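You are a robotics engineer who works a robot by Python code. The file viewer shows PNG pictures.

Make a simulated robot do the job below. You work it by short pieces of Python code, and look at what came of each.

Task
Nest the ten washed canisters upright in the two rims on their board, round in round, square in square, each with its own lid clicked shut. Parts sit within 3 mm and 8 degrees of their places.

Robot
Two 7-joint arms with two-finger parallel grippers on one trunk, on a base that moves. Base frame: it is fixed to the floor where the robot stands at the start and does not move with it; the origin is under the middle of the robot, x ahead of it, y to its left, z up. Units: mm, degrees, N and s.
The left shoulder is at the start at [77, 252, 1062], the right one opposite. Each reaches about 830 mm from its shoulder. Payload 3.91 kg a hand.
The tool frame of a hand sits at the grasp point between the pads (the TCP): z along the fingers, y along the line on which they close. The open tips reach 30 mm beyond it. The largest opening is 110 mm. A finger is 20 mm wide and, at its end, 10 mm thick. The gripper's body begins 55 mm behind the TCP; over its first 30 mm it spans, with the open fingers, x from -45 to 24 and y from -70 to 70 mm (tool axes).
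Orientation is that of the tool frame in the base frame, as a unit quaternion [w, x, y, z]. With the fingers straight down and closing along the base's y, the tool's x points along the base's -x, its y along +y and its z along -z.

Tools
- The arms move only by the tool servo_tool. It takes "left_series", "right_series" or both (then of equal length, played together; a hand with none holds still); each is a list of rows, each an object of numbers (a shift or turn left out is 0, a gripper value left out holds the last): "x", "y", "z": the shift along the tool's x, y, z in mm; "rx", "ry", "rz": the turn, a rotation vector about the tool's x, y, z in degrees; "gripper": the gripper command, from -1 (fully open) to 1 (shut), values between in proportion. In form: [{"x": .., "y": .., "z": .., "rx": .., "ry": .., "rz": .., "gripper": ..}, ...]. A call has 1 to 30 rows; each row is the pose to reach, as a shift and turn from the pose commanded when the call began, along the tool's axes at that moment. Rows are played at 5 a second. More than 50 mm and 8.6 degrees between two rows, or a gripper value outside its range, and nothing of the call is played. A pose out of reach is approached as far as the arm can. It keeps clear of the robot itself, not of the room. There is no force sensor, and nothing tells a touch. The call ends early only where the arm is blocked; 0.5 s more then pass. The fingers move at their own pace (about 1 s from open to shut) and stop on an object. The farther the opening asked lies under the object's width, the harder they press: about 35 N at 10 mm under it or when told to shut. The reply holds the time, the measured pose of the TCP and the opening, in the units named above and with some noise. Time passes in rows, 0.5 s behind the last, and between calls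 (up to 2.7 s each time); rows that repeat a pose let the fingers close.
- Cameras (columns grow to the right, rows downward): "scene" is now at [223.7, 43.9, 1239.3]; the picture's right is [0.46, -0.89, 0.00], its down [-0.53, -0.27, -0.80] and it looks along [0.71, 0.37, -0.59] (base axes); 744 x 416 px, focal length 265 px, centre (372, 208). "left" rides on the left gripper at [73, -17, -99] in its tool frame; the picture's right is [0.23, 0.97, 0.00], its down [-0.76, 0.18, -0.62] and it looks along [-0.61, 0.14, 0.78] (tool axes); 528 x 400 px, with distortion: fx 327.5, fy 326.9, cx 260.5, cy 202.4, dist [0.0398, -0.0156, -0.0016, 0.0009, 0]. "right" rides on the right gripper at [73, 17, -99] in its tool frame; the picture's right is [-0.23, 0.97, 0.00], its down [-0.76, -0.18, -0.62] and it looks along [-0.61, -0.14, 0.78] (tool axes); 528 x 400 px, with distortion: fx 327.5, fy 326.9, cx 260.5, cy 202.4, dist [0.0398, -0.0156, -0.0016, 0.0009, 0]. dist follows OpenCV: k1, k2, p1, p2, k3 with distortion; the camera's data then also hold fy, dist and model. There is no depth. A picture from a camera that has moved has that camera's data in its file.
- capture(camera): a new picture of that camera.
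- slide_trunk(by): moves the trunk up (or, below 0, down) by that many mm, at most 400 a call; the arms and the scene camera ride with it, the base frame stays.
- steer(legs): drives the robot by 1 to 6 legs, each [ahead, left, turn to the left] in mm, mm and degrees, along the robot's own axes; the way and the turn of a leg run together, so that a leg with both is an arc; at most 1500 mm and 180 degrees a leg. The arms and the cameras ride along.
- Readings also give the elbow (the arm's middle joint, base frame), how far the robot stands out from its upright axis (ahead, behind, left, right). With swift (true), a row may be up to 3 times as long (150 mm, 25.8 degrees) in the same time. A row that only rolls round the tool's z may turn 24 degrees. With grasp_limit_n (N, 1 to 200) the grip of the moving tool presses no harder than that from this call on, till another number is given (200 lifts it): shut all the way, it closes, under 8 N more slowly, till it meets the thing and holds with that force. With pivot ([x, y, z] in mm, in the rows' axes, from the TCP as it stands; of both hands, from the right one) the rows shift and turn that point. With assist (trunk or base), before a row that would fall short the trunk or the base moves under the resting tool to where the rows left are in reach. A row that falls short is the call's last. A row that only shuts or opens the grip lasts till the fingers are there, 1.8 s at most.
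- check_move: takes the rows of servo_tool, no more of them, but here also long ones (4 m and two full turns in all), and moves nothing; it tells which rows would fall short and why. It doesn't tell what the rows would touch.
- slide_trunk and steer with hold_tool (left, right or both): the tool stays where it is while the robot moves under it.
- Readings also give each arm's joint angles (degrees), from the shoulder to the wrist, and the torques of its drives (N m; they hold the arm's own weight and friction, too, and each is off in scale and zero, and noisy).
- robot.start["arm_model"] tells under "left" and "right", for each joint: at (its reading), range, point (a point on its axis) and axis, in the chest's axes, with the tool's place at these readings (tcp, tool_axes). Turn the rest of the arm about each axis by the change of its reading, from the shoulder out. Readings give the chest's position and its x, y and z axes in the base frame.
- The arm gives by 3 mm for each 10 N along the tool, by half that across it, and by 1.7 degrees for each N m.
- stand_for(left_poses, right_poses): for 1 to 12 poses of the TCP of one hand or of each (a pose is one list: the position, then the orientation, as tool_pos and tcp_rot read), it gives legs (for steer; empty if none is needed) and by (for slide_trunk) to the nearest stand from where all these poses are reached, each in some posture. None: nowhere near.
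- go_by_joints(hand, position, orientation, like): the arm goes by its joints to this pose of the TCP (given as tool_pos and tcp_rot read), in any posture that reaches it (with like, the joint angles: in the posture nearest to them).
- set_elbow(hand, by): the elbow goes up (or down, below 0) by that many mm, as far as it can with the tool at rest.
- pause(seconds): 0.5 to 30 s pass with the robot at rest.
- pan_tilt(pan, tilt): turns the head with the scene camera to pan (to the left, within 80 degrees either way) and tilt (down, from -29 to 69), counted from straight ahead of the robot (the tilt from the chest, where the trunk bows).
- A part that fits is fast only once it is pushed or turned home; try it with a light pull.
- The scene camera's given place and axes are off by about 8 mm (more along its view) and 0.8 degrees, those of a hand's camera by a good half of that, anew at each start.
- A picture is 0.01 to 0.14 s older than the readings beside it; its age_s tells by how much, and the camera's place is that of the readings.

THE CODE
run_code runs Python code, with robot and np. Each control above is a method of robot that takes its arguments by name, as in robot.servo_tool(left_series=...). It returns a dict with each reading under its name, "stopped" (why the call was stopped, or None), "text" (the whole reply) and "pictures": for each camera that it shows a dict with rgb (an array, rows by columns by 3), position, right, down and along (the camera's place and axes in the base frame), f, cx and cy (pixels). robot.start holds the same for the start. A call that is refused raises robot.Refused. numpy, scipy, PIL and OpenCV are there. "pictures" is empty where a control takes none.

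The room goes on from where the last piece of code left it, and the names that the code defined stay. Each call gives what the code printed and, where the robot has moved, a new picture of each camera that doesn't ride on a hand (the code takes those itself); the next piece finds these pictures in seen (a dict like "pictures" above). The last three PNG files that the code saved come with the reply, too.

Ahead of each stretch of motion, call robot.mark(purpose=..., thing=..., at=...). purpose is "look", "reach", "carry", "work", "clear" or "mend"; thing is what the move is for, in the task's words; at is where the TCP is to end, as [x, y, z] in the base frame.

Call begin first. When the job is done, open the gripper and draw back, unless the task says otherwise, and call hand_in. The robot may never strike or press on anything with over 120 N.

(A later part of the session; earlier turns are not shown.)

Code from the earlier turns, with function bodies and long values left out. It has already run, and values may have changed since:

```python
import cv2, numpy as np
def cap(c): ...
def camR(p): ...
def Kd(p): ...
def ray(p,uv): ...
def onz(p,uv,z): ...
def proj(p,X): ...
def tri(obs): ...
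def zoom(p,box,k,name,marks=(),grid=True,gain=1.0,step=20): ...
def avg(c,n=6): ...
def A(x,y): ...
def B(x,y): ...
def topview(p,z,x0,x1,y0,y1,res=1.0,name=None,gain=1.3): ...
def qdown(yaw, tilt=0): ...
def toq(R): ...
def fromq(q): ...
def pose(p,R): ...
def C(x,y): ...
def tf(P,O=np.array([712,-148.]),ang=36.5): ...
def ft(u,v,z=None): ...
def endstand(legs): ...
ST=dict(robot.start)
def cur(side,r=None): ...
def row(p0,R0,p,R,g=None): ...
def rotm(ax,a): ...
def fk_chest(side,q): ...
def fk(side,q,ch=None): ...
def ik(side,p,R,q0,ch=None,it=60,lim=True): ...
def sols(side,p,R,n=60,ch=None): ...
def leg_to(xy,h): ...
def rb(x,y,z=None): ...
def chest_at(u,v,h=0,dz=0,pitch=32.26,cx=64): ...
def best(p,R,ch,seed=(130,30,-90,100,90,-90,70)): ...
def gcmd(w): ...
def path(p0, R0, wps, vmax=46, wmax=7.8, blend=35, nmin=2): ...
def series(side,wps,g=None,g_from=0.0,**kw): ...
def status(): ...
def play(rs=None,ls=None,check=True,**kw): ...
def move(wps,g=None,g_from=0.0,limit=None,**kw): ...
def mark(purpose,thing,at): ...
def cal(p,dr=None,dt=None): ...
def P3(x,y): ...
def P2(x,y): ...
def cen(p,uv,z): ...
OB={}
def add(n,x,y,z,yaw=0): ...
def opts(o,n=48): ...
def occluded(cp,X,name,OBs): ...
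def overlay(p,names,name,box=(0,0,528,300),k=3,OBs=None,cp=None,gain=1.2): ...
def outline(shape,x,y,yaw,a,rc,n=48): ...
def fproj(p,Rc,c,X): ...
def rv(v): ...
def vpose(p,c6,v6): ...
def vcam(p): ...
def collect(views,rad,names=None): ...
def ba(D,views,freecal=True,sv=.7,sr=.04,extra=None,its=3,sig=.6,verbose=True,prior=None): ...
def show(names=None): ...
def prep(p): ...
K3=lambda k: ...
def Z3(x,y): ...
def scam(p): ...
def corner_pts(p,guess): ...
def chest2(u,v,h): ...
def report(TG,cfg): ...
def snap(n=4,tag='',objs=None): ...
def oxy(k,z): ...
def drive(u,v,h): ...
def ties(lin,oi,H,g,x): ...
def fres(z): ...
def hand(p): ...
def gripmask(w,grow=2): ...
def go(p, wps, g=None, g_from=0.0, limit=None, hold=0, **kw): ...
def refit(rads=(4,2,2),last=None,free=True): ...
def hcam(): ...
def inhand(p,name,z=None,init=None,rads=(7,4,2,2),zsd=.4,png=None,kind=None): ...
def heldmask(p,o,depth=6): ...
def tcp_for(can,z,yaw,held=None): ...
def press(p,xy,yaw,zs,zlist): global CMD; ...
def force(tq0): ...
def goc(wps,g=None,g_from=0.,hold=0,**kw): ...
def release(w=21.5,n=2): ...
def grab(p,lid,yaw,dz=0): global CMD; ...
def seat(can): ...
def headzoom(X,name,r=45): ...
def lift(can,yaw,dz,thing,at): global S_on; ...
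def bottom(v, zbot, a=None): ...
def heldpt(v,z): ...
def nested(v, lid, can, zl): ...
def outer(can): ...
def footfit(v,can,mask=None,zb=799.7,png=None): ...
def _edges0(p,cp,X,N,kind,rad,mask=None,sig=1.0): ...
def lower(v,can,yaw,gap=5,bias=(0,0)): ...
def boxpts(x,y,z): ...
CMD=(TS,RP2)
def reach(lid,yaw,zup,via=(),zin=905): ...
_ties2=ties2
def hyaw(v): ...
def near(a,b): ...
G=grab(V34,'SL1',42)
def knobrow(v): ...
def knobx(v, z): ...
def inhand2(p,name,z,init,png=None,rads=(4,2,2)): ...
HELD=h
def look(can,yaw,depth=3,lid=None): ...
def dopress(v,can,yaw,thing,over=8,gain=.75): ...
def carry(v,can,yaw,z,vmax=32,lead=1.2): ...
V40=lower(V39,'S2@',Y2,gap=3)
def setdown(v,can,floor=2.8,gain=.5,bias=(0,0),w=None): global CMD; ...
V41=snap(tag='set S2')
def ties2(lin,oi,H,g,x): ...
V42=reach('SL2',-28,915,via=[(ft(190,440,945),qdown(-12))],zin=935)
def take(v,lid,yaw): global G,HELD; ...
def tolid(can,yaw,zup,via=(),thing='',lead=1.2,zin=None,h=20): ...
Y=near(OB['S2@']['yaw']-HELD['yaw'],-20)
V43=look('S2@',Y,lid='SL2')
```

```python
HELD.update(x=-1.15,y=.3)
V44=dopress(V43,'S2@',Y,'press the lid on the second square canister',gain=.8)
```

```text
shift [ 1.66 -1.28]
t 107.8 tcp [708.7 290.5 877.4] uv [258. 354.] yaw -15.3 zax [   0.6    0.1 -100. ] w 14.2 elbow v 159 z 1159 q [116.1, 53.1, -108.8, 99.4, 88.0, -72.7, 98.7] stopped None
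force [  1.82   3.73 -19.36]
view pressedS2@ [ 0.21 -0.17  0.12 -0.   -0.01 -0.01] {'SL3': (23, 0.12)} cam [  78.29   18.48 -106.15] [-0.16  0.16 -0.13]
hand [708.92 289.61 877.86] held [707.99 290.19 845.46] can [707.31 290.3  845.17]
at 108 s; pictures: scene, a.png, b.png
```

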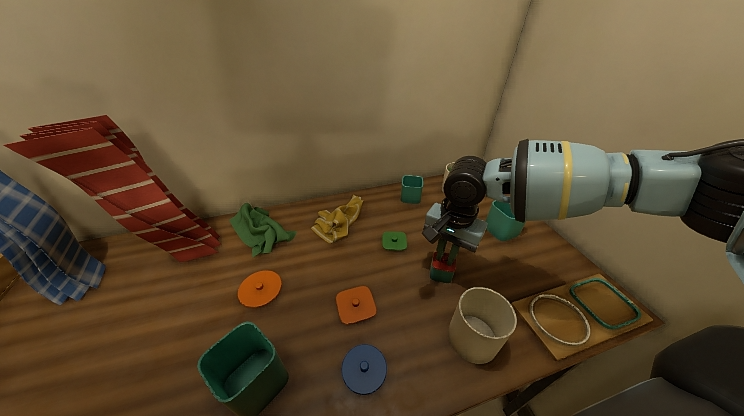

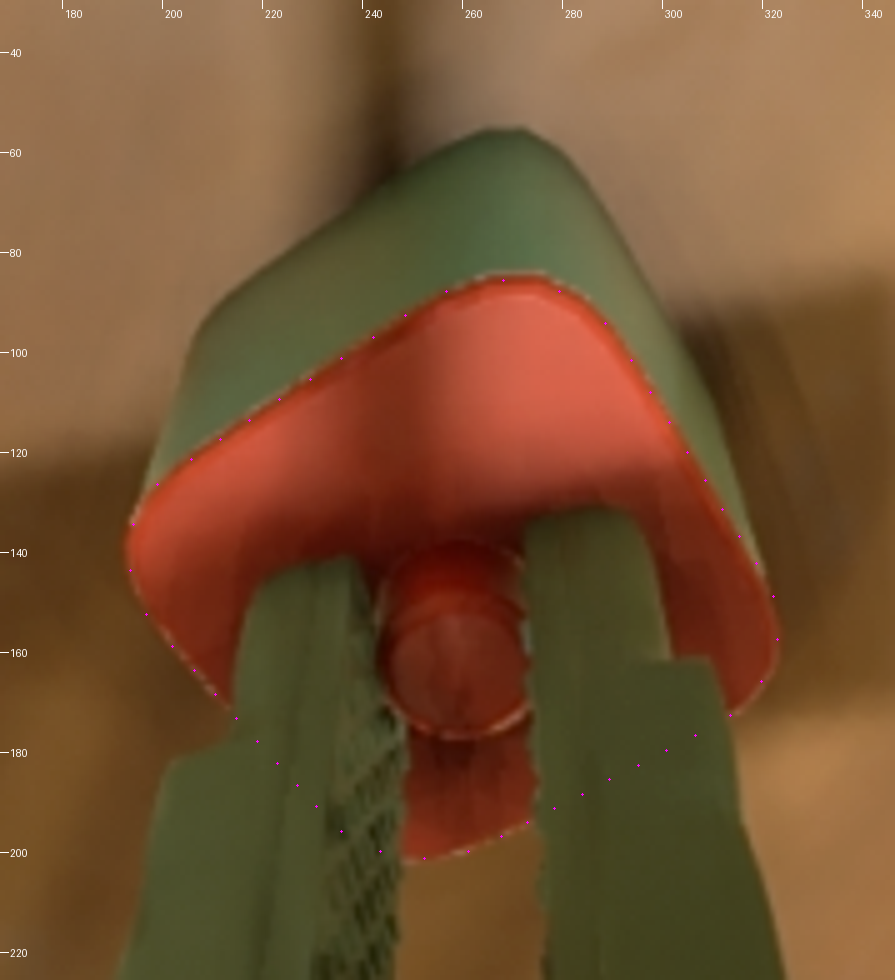

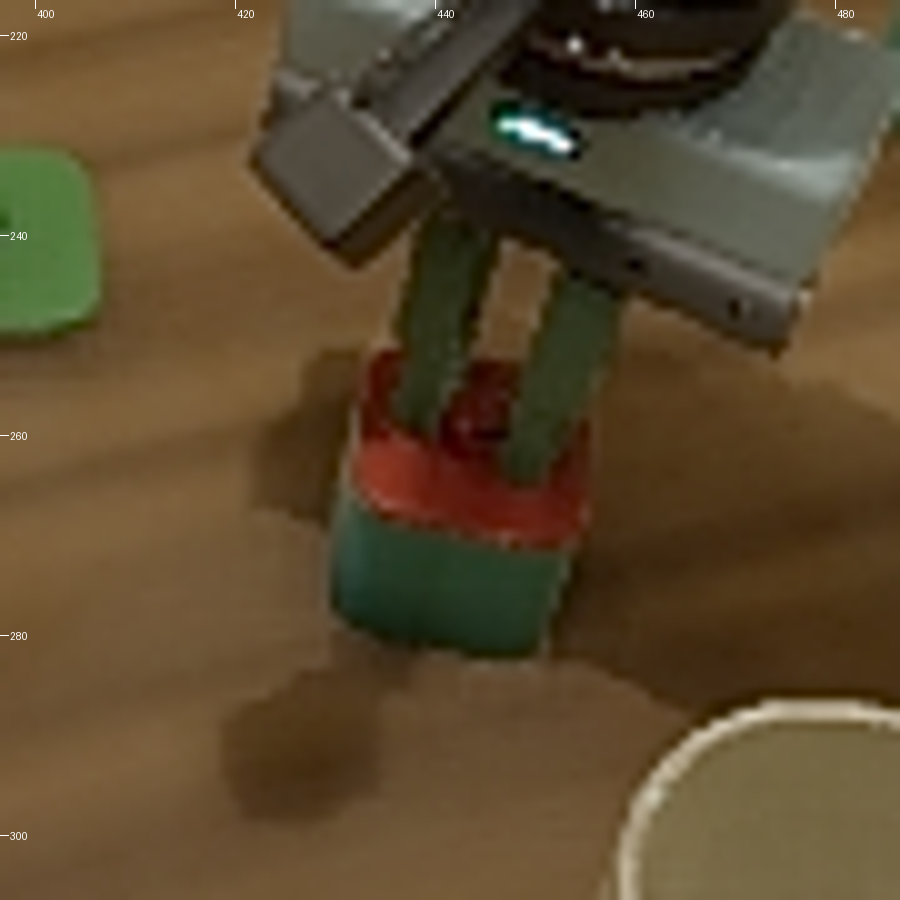

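```python
Y3=near(OB['S3']['yaw']-HELD['yaw'],-10)
V45=lift('S2@',Y,78,'second square canister, shut, into the third',tcp_for('S3',880,Y3))
bottom(V45,-(S_on-799.7)); bottom(V44,-(S_on-799.7)); print(Y3)
```

```text
t 109.5 tcp [707.8 290.1 954.4] uv [257. 355.] yaw -15.5 zax [   0.1   -0.4 -100. ] w 14.2 elbow v 153 z 1188 q [125.0, 55.0, -106.0, 102.4, 94.0, -81.6, 98.6] stopped None
view liftS2@ [ 0.6  -0.59  0.48 -0.02 -0.03 -0.01] {'SL3': (43, 0.13), 'SL5': (24, 0.23), 'ringR': (21, 0.23), 'ringS': (19, 0.24)} cam [  78.29   18.5  -106.15] [-0.16  0.16 -0.13]
hand [708.48 289.35 955.78]
foot in hand [-1.03  0.42] lid -1.15 0.3 26 0.17
foot in hand [-1.01  0.37] lid -1.15 0.3 28 0.25
-9.490616640892739
at 109 s; pictures: scene, a.png, b.png
```

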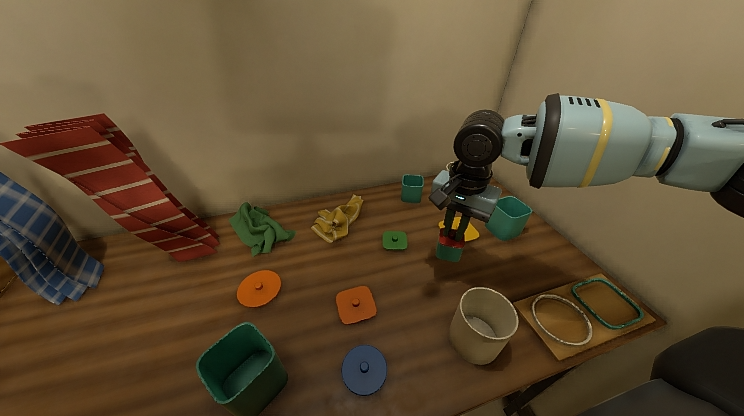

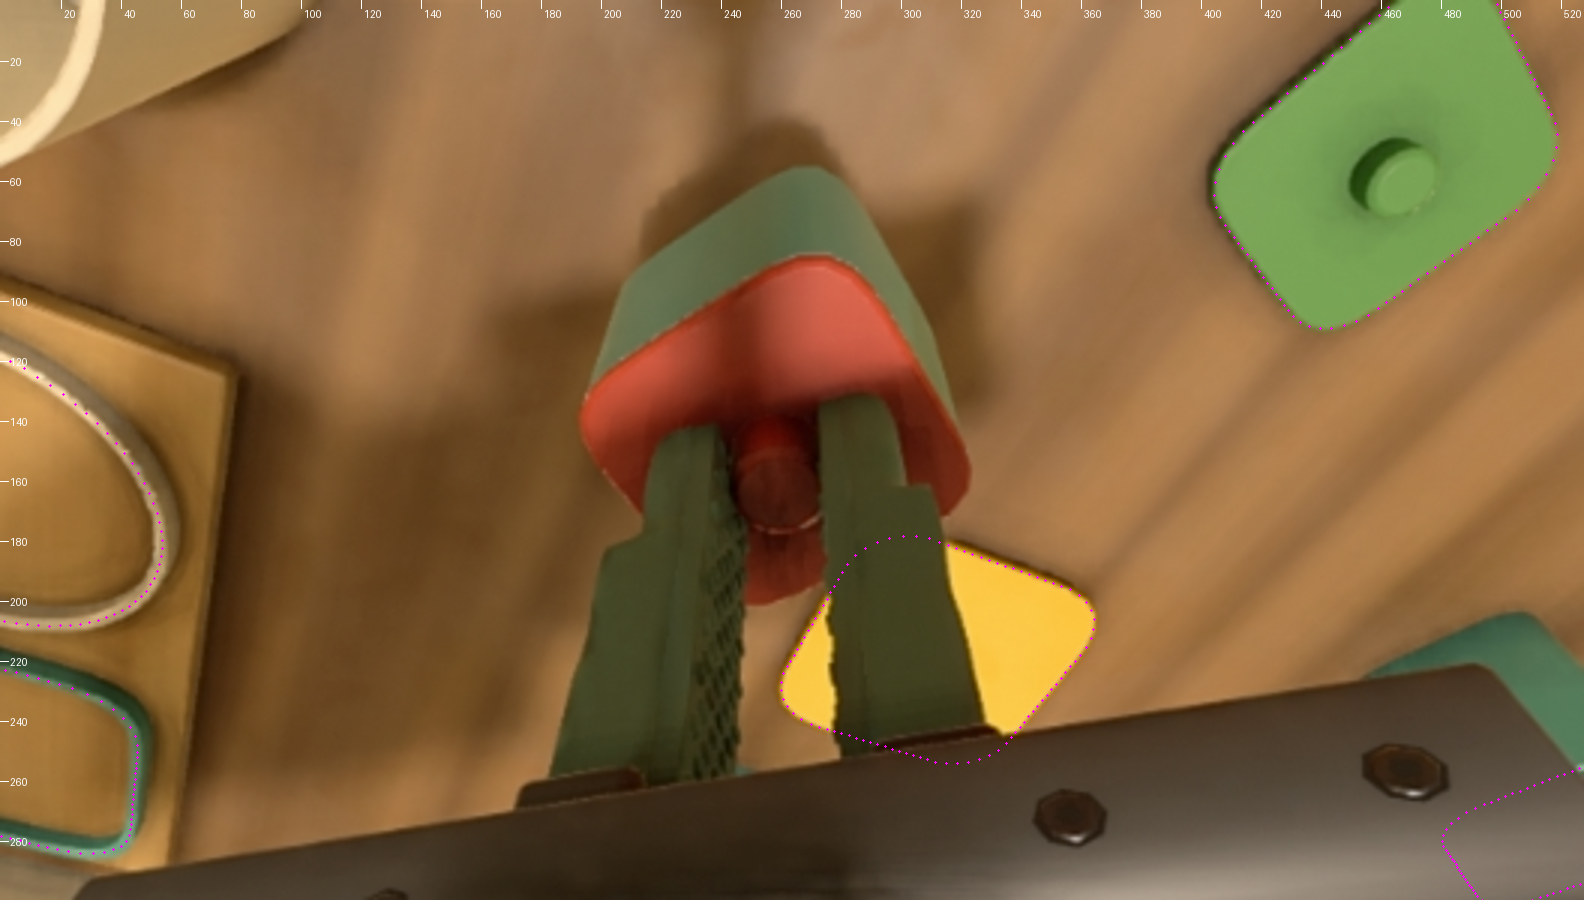

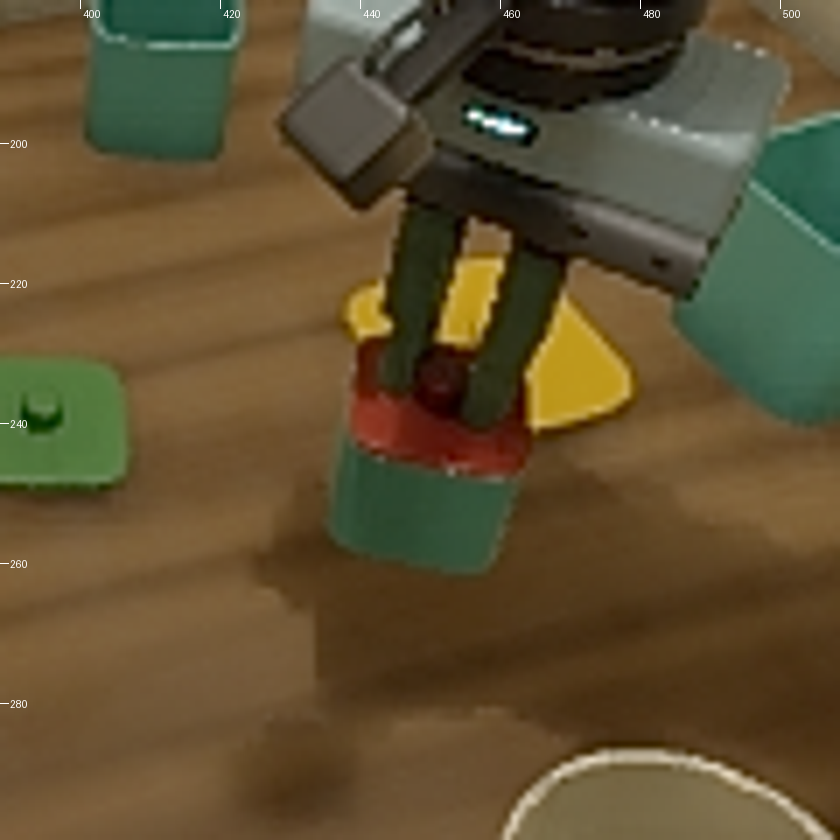

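```python
HELD.update(x=-1.05,y=.35)
drive(-125,648,10)
carry(None,'S3',Y3,950)
V46=look('S3',Y3,46); footfit(V46,'S3')
```

```text
base [-121.52  650.47] 10.600000000000001
t 111.3 tcp [796.7 456.8 956.5] uv [428. 436.] yaw -5.6 zax [   0.4   -0.  -100. ] w 14.2 elbow v 201 z 1188 q [125.0, 55.0, -106.0, 102.5, 94.0, -81.6, 98.6] stopped None
t 113.9 tcp [975.5 424.2 949.1] uv [552. 303.] yaw -9.6 zax [   0.4   -0.2 -100. ] w 14.2 elbow v 226 z 1172 q [119.3, 49.7, -103.2, 60.7, 97.2, -83.2, 66.7] stopped None
view overS3 [ 0.22 -0.58  0.22 -0.03 -0.    0.01] {'SL5': (13, 0.41), 'S3': (24, 0.15), 'R4': (15, 0.28)} cam [  78.27   18.55 -106.15] [-0.16  0.16 -0.14]
hand [975.74 424.15 949.7 ] yaw -9.8 held at [974.88 424.6  917.3 ] held yaw 10.9 seat 897.1171881399798
S3     [976.8  424.53 862.52  11.14  30.94  14.77] uv [553. 303.] [0.27 0.27 0.45 0.42 0.09 0.49]
foot S3 [976.99 424.32  10.97] rim fit [976.8  424.53  11.14] 25 0.13
at 114 s; pictures: scene, a.png
```

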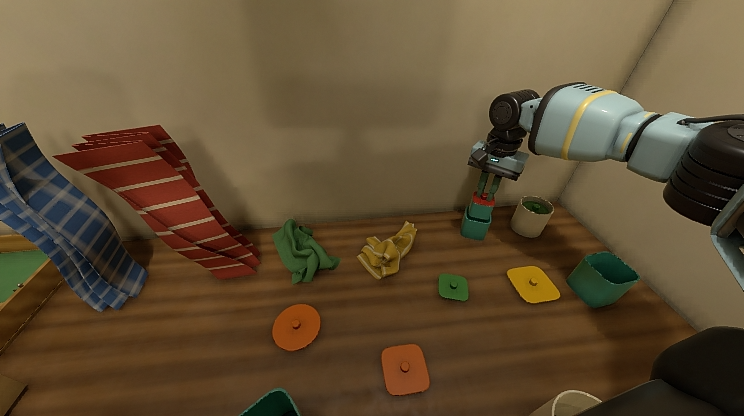

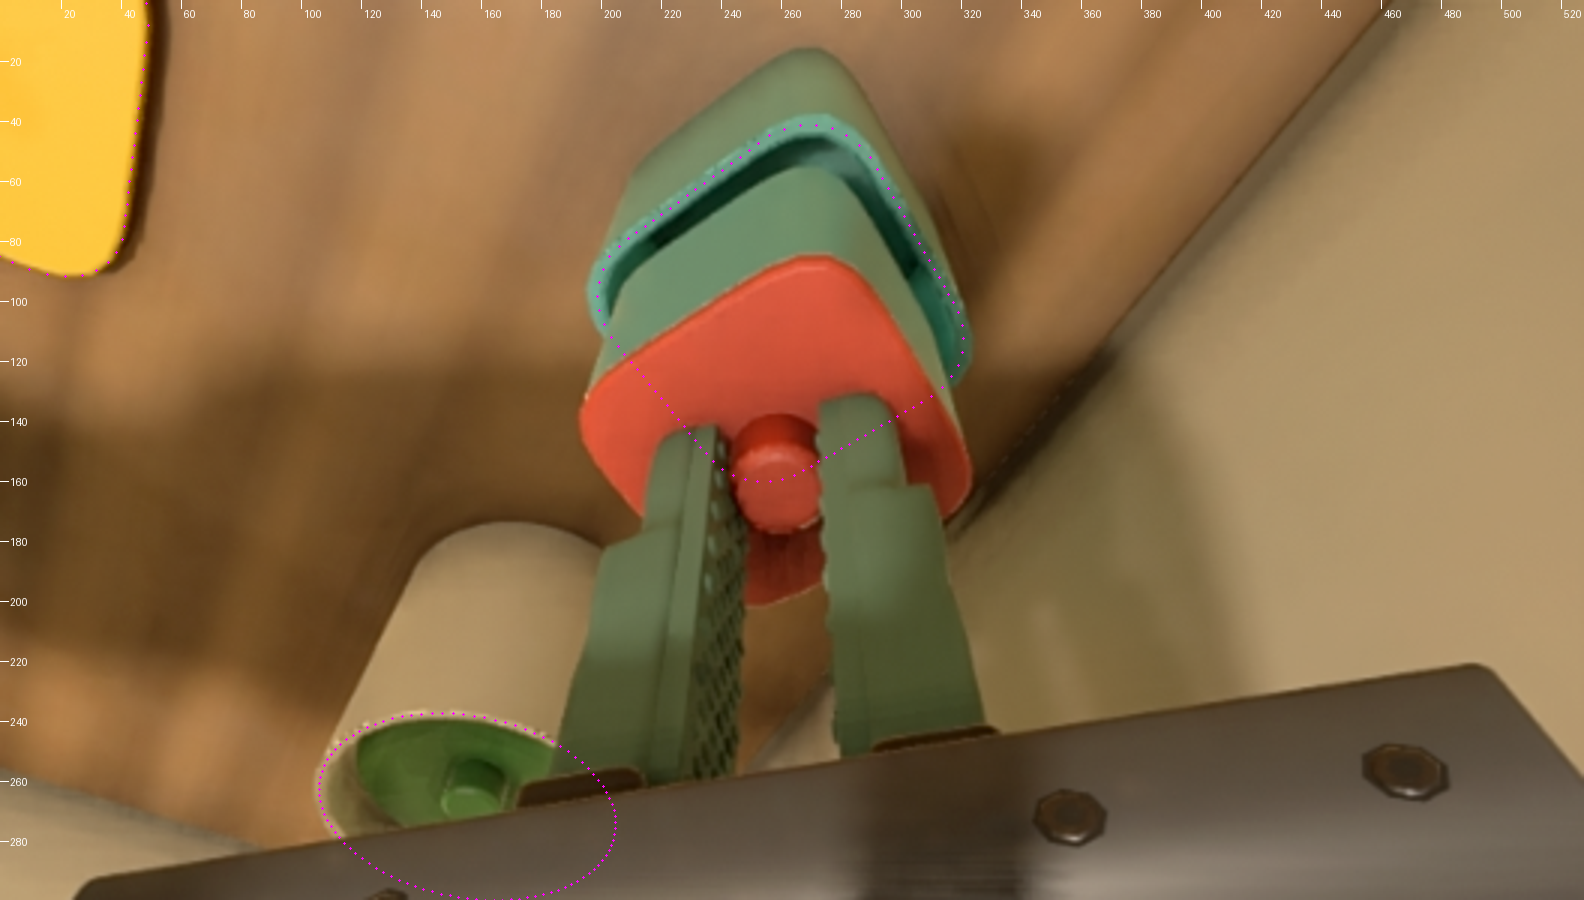

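```python
V47=lower(V46,'S3',Y3,gap=4,bias=(-.3,-.2))
```

```text
t 115.6 tcp [977.7 423.1 883.2] uv [553. 301.] yaw -9.3 zax [  -0.2    0.6 -100. ] w 14.2 elbow v 232 z 1145 q [112.7, 47.9, -104.8, 57.1, 98.2, -75.7, 64.2] stopped None
view inS3 [-0.3  -0.17 -0.4  -0.    0.01 -0.  ] {'S3': (31, 0.41)} cam [  78.28   18.53 -106.14] [-0.17  0.16 -0.14]
hand [978.17 423.41 883.69] want [977.51 423.83 880.66] foot [977.05 424.18 825.08]
S3     [976.83 424.54 862.63  11.29  30.98  14.71] uv [553. 303.] [0.26 0.26 0.44 0.3  0.08 0.38]
at 116 s; pictures: scene, a.png
```

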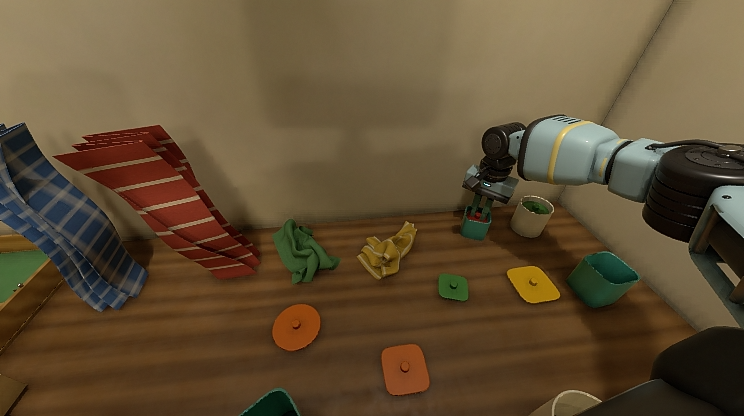

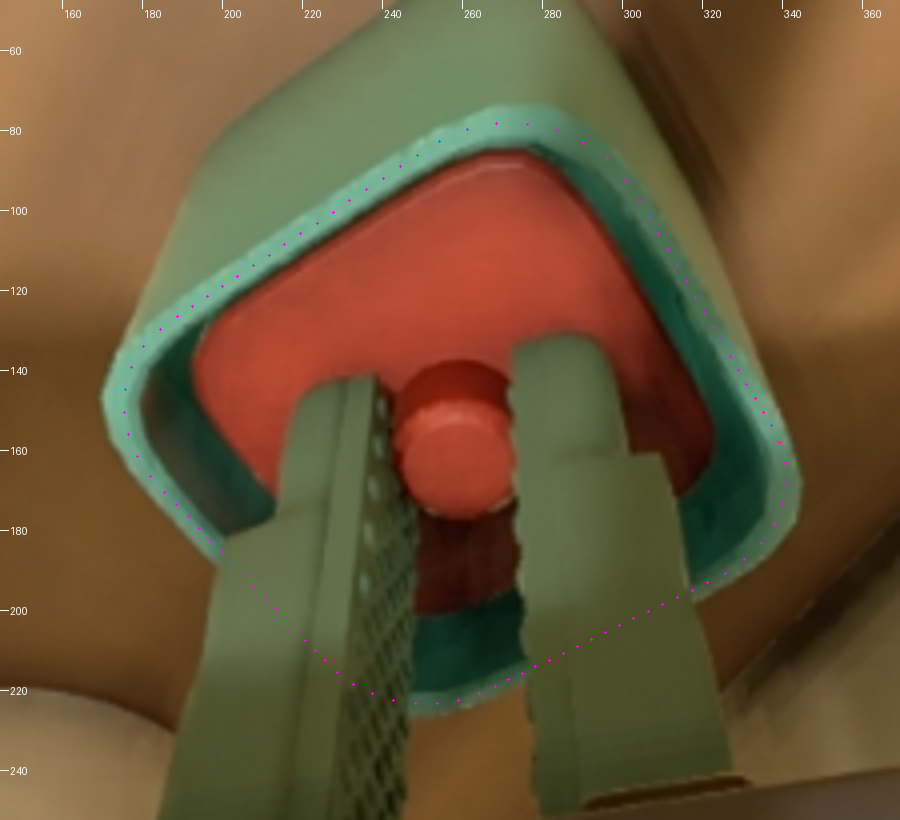

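```python
setdown(V47,'S3',w=22,gain=.3)
V48=snap(tag='set S3'); refit(); nested(V48,'SL2','S3',847.9); print(heldpt(V48,-32))
```

```text
shift [-0.06  0.1 ]
t 116.7 tcp [977.9 423.5 880.4] uv [554. 301.] yaw -9.3 zax [  -0.6    0.  -100. ] w 22.0 elbow v 240 z 1143 q [112.4, 47.5, -104.7, 56.6, 98.1, -75.7, 64.1] stopped None
view set S3 [-0.27  0.15 -0.09  0.    0.   -0.  ] {'S3': (31, 0.45)} cam [  78.28   18.53 -106.14] [-0.17  0.16 -0.14]
inner minus outer: 1.33 -0.74 yaw -2.0 outer moved 0.03 -0.04 [(np.int64(26), np.float64(0.28)), (np.int64(59), np.float64(0.43))]
[976.83 424.03 849.26]
at 117 s; pictures: scene, n.png
```

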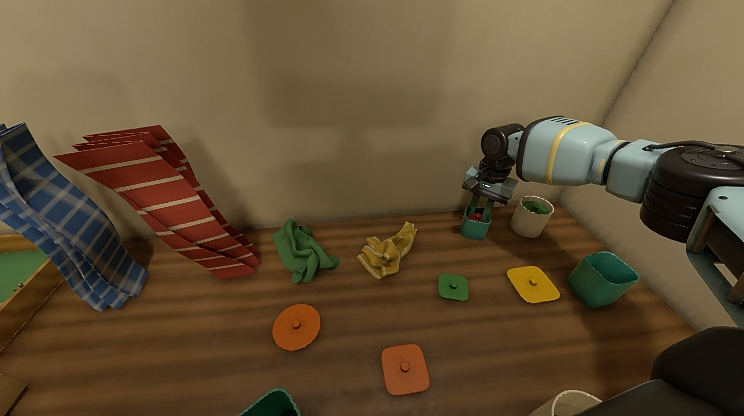

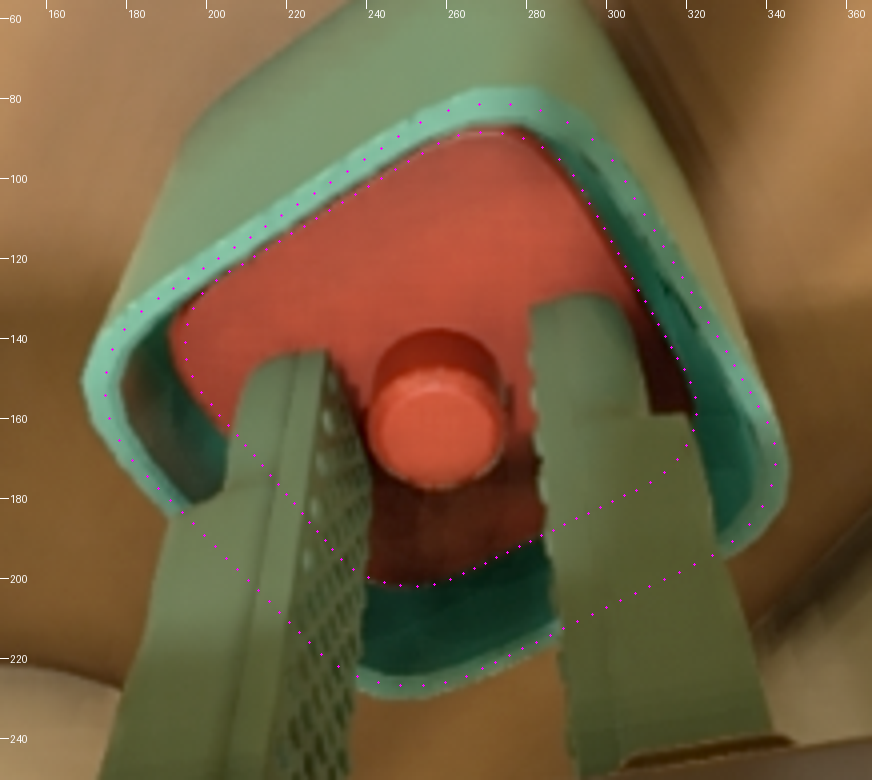

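```python
mark('clear','second square canister',CMD[0]+[0,0,40])
mark('reach','lid of the third square canister',oxy('SL3',840))
V49=reach('SL3',8,930)
```

```text
t 118.9 tcp [766.9 422.9 862.9] uv [384. 426.] yaw 8.0 zax [   0.    -0.6 -100. ] w 30.2 elbow v 186 z 1152 q [115.4, 58.6, -109.6, 110.1, 83.7, -72.4, 91.0] stopped None
view reachSL3 [-0.37 -0.27 -0.46 -0.01  0.01  0.01] {'SL3': (32, 0.41), 'SL5': (16, 0.26)} cam [  78.31   18.51 -106.13] [-0.17  0.17 -0.13]
[765.56 422.84 863.11] [768.18 422.48 840.  ]
SL3    [768.18 422.48 807.43  17.48  32.35  15.39] uv [384. 425.] [0.24 0.22 0.41 0.18 0.05 0.22]
at 119 s; pictures: scene, a.png
```

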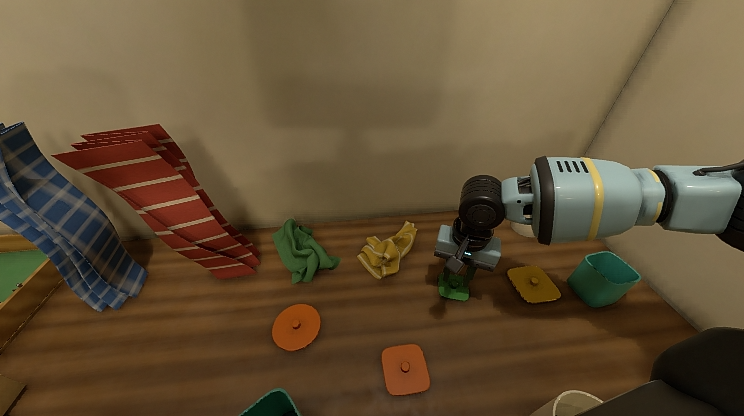

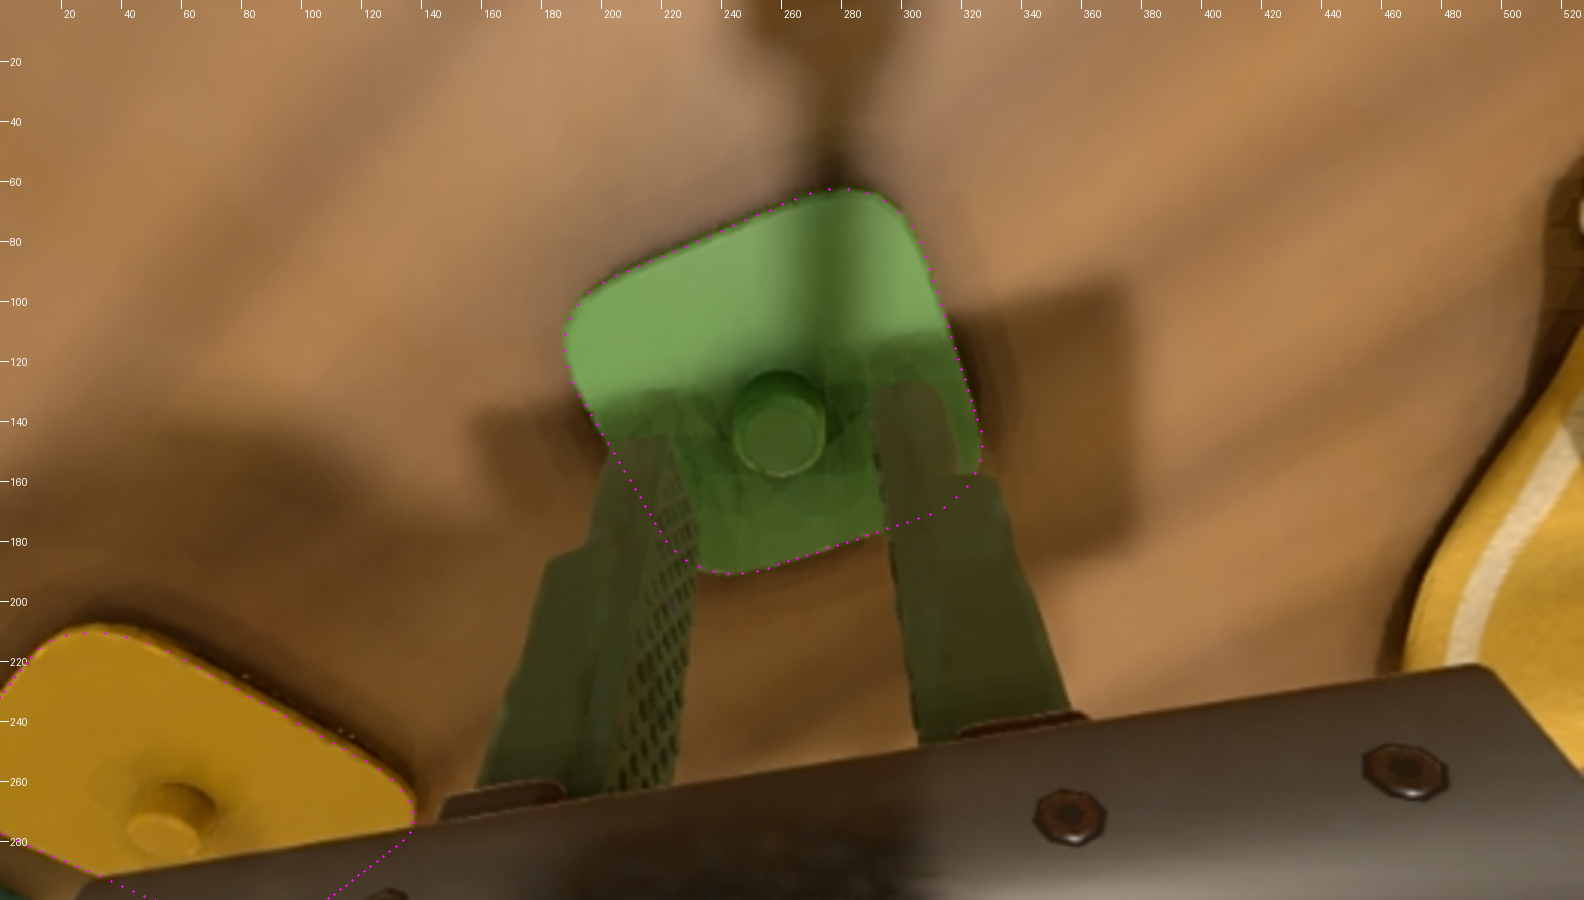

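```python
assert np.linalg.norm(hand(V49)[0][:2]-oxy('SL3',0)[:2])<4.5
take(V49,'SL3',8)
Y=near(OB['S3']['yaw']-HELD['yaw'],0); print(Y)
tolid('S3',Y,925,thing='lid of the third square canister')
V50=look('S3',Y,lid='SL3'); footfit(V50,'S3')
```

```text
t 120.4 tcp [770.3 420.7 839.4] uv [385. 422.] yaw 7.9 zax [   0.2    0.2 -100. ] w 13.9 elbow v 188 z 1143 q [112.9, 58.0, -111.1, 108.0, 81.6, -68.8, 90.5] stopped None
hand [770.53 421.06 839.38]
in hand SL3 [-1.04  0.41  8.87] n 64 mad 0.31
z -32.18258590207847 expected yaw 9.573032802554227 knob -1.3312817255164622
2.4811036132843753
t 122.9 tcp [978.7 422.8 918.1] uv [554. 300.] yaw 2.5 zax [   0.4    0.  -100. ] w 14.0 elbow v 228 z 1159 q [116.0, 49.0, -103.6, 59.0, 97.1, -79.6, 53.4] stopped None
in hand SL3 [-1.64  0.9   7.78] n 58 mad 0.43
view overS3 [-0.08  0.12 -0.24  0.01  0.01  0.  ] {'R4': (19, 0.26)} cam [  78.31   18.5  -106.14] [-0.17  0.17 -0.13]
hand [979.04 423.49 918.14] yaw 2.5 held at [977.53 424.29 885.94] held yaw 10.2 seat 897.0576348602697
S3     [976.88 424.5  862.68  11.35  30.98  14.83] uv [553. 303.] [0.25 0.24 0.44 0.26 0.07 0.33]
foot S3 [976.71 424.87  10.92] rim fit [976.88 424.5   11.35] 24 0.16
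at 123 s; pictures: scene, b.png, a.png
```

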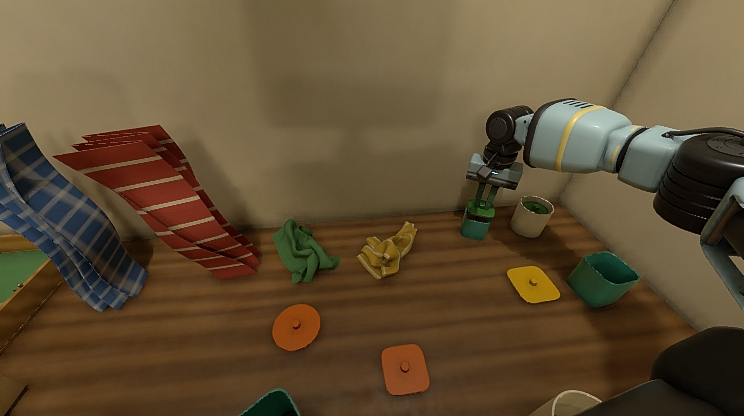

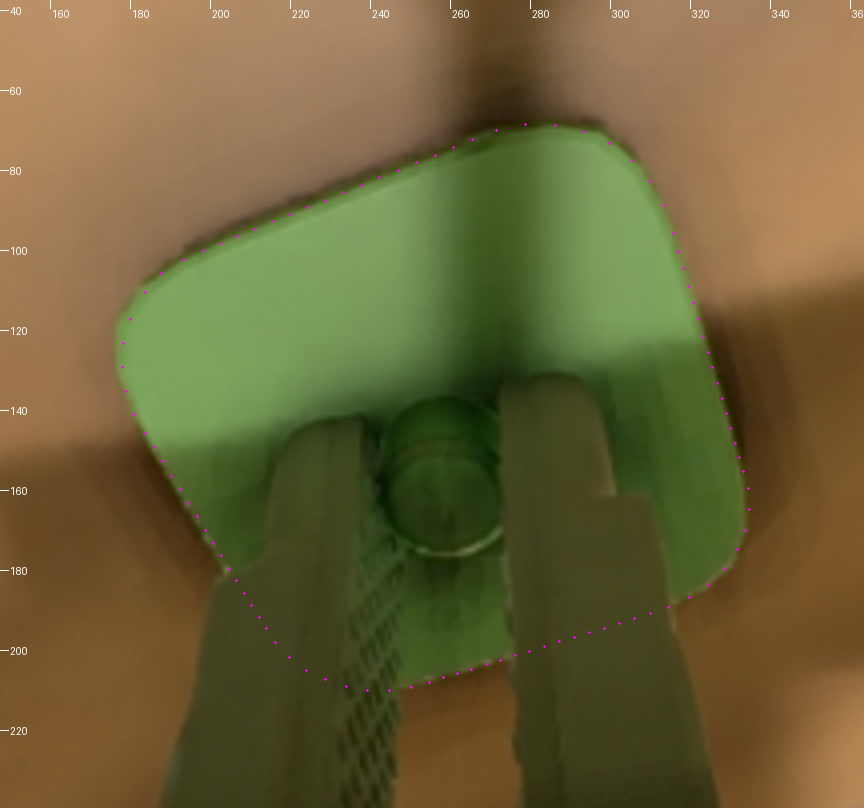

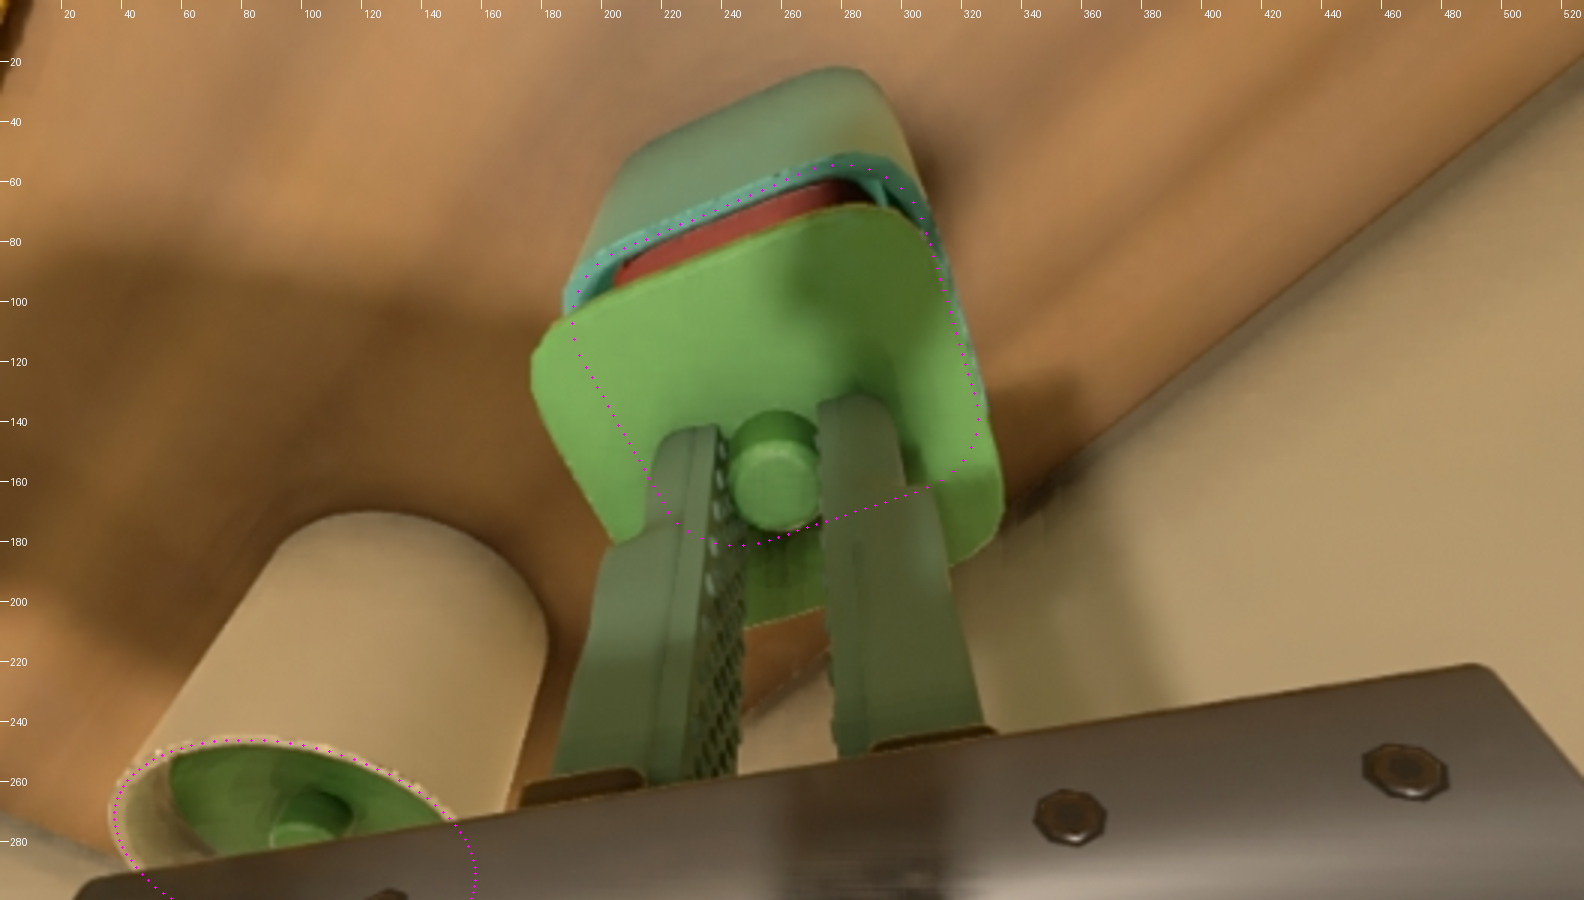

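```python
HELD.update(x=-1.3,y=.1,yaw=8.7); OB['S3'].update(x=976.8,y=424.65)
V51=dopress(V50,'S3',2.5,'press the lid on the third square canister',gain=.55)
```

```text
shift [-1.13  1.15]
t 124.3 tcp [978.6 425.5 896.2] uv [555. 302.] yaw 2.5 zax [  -0.     0.2 -100. ] w 14.0 elbow v 232 z 1147 q [113.0, 47.8, -102.8, 56.7, 97.0, -77.9, 52.5] stopped None
force [ -3.37   0.55 -13.83]
view pressedS3 [0. 0. 0. 0. 0. 0.] {} cam [  78.31   18.5  -106.13] [-0.17  0.17 -0.13]
hand [978.87 424.91 896.77] held [977.54 424.95 864.59] can [976.88 424.5  864.87]
at 124 s; pictures: scene, a.png, b.png
```

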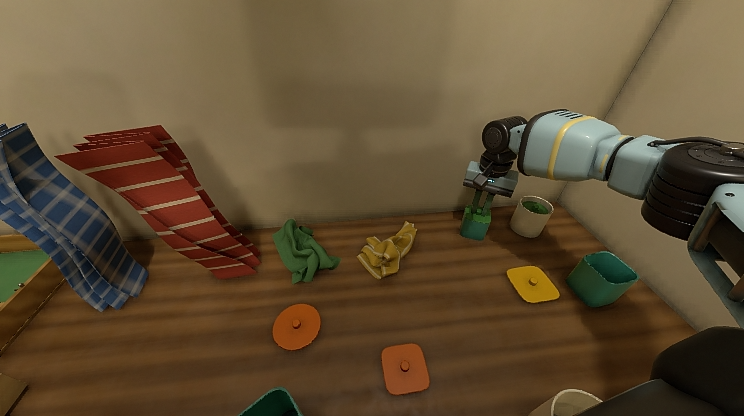

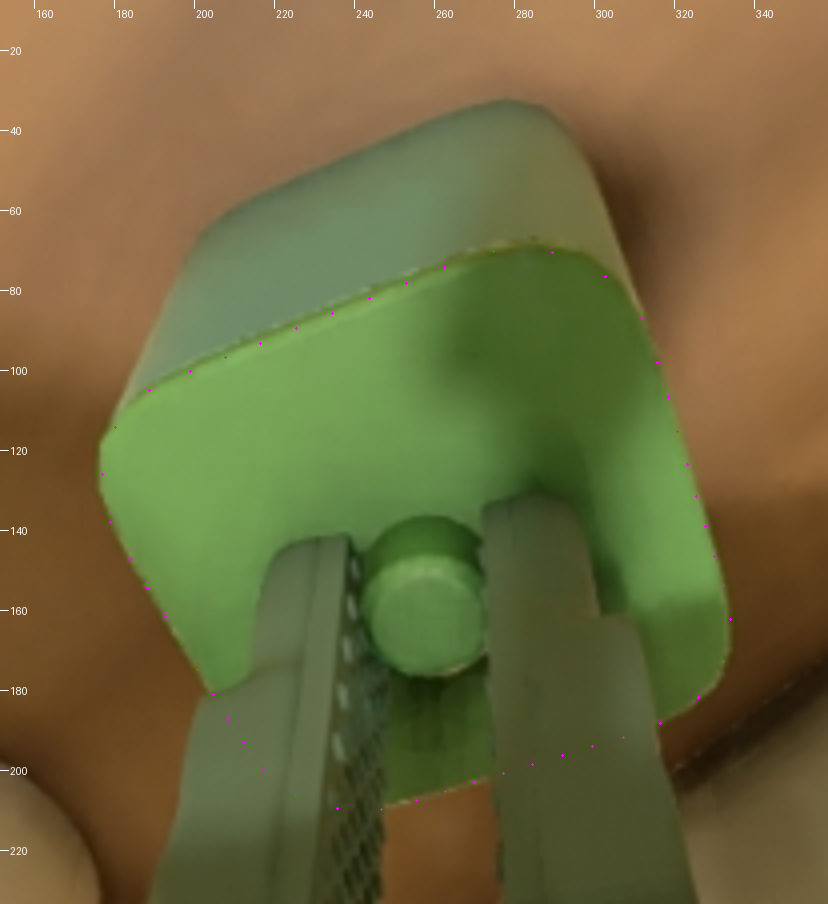

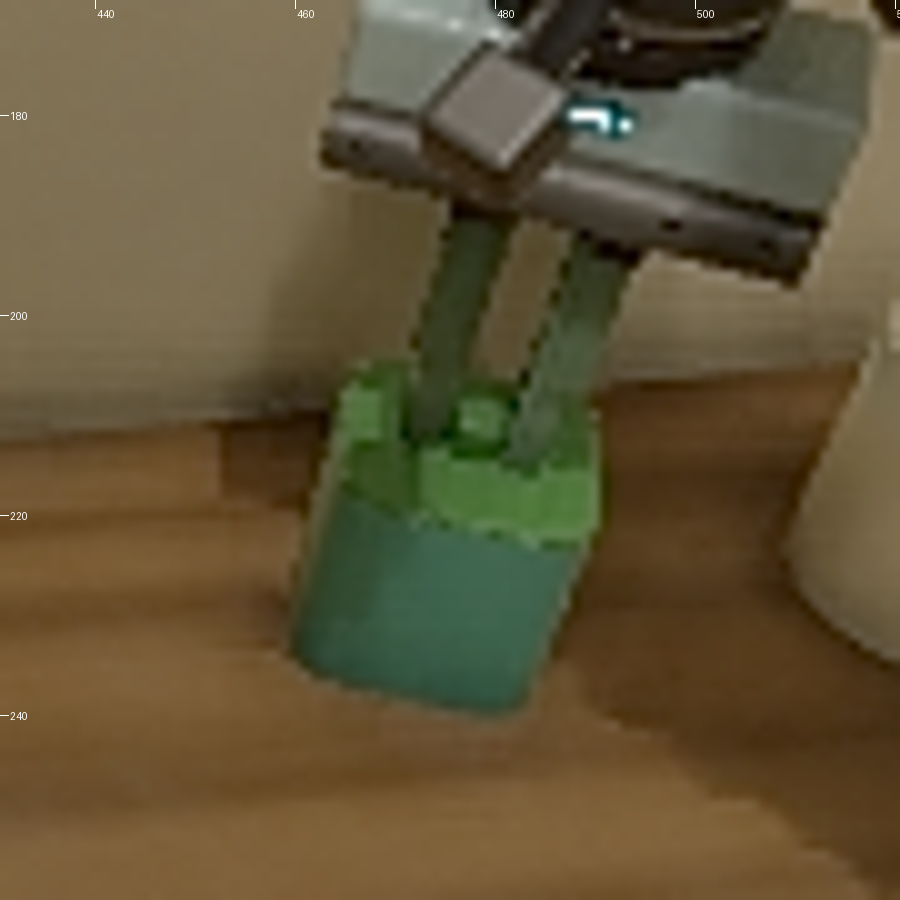

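```python
Y4=near(OB['S4']['yaw']-HELD['yaw'],30)
V52=lift('S3',2.5,98,'third square canister, shut, into the fourth',tcp_for('S4',900,Y4))
bottom(V52,-(S_on-799.7)); bottom(V51,-(S_on-799.7)); print(Y4)
b=best(tcp_for('S4',900,Y4),qdown(Y4),None); print(b,tf(fk('right',b[1])[2][3]))
```

```text
t 126.0 tcp [980.7 423.5 994.2] uv [556. 300.] yaw 2.6 zax [  -0.6    0.4 -100. ] w 14.1 elbow v 227 z 1190 q [124.5, 49.3, -104.2, 59.2, 99.3, -87.6, 53.1] stopped None
view liftS3 [-0.37  0.47 -0.46  0.02  0.02  0.  ] {'R4': (45, 0.28)} cam [  78.32   18.49 -106.14] [-0.17  0.17 -0.12]
hand [979.37 423.21 994.05]
foot in hand [-1.57  0.66] lid -1.3 0.1 24 0.13
foot in hand [-1.68  0.44] lid -1.3 0.1 24 0.14
34.044790759897495
(np.float64(47.225720886271574), array([ 38.53,  99.58, -35.59,  96.46,  97.43, -67.77,  13.56])) [54.2 90.8]
at 126 s; pictures: scene, a.png, b.png
```

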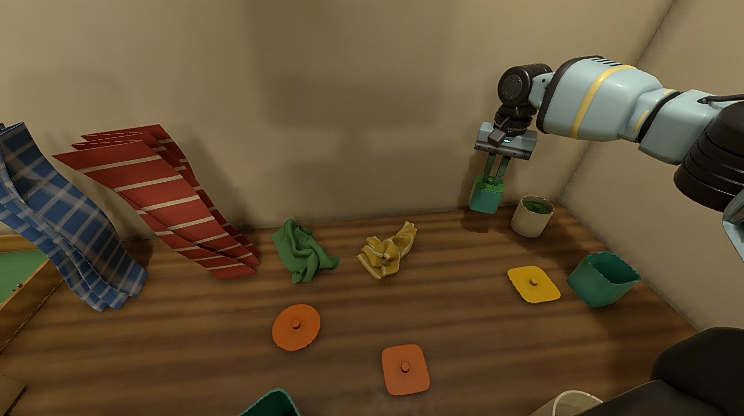

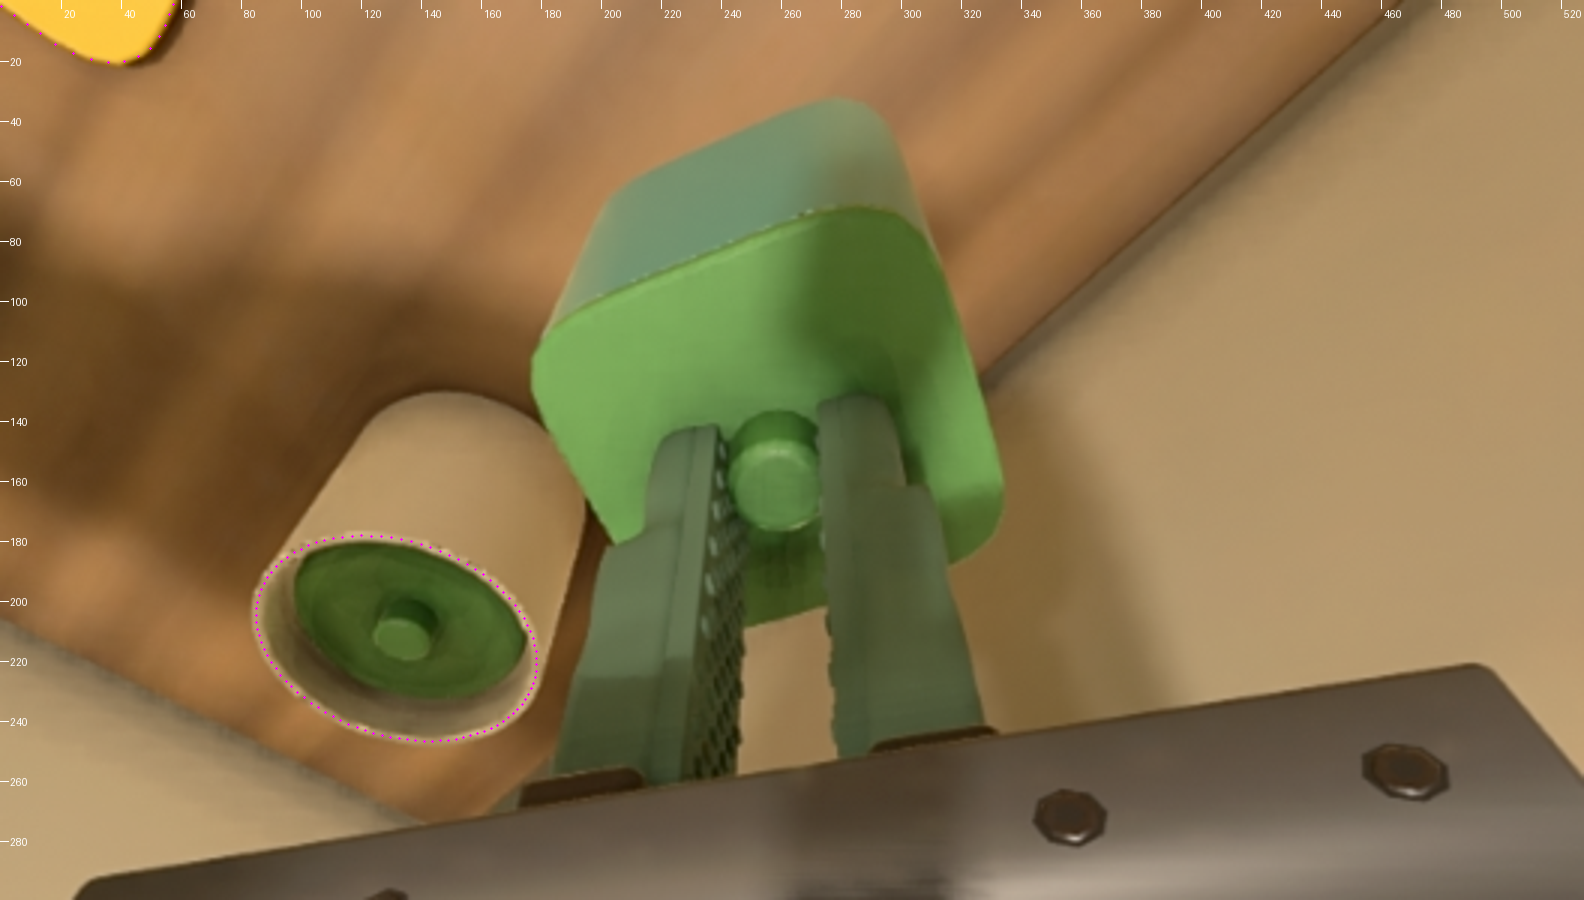

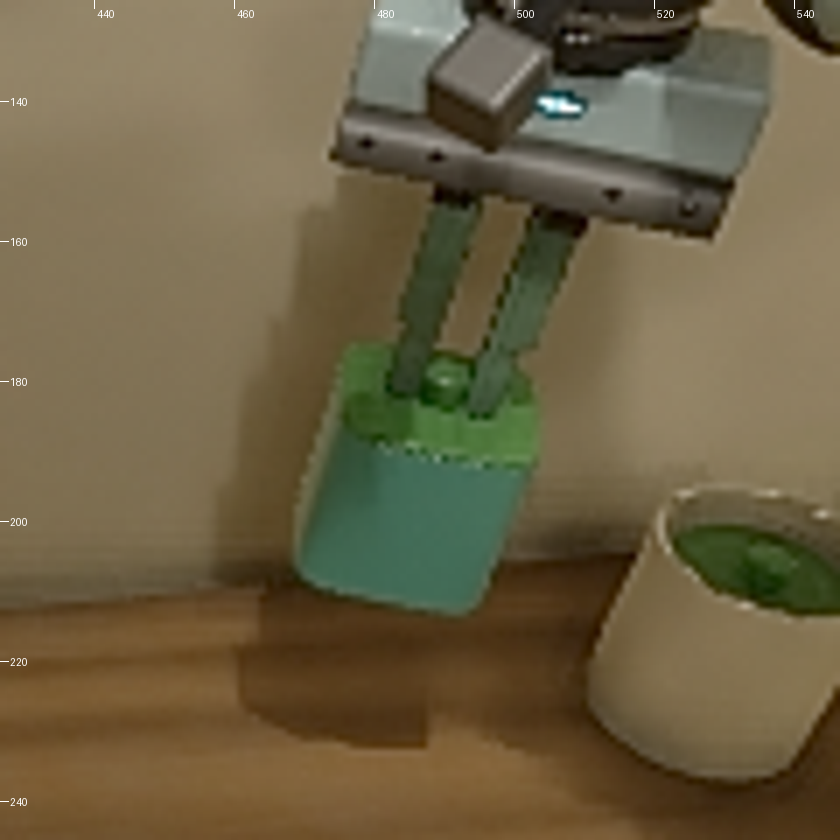

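```python
HELD.update(x=-1.5,y=.45)
carry(V52,'S4',Y4,990,lead=.8)
V53=look('S4',Y4,66); footfit(V53,'S4')
```

```text
t 128.6 tcp [916.8 149.4 988.8] uv [342. 117.] yaw 33.9 zax [   0.3   -0.3 -100. ] w 14.1 elbow v 84 z 1150 q [130.3, 96.3, -100.2, 98.1, 88.8, -95.4, 14.8] stopped None
view overS4 [-0.42  0.26  0.2   0.02  0.01  0.  ] {'SL5': (36, 0.13), 'S4': (17, 0.34)} cam [  78.3    18.52 -106.14] [-0.17  0.17 -0.12]
hand [915.89 149.3  989.32] yaw 34.0 held at [914.49 148.71 957.14] held yaw 42.7 seat 916.9942886985632
S4     [915.24 147.85 882.61  42.77  37.34  17.87] uv [339. 117.] [0.23 0.21 0.42 0.25 0.08 0.36]
foot S4 [915.   148.13  43.55] rim fit [915.24 147.85  42.77] 12 0.08
at 129 s; pictures: scene, a.png
```

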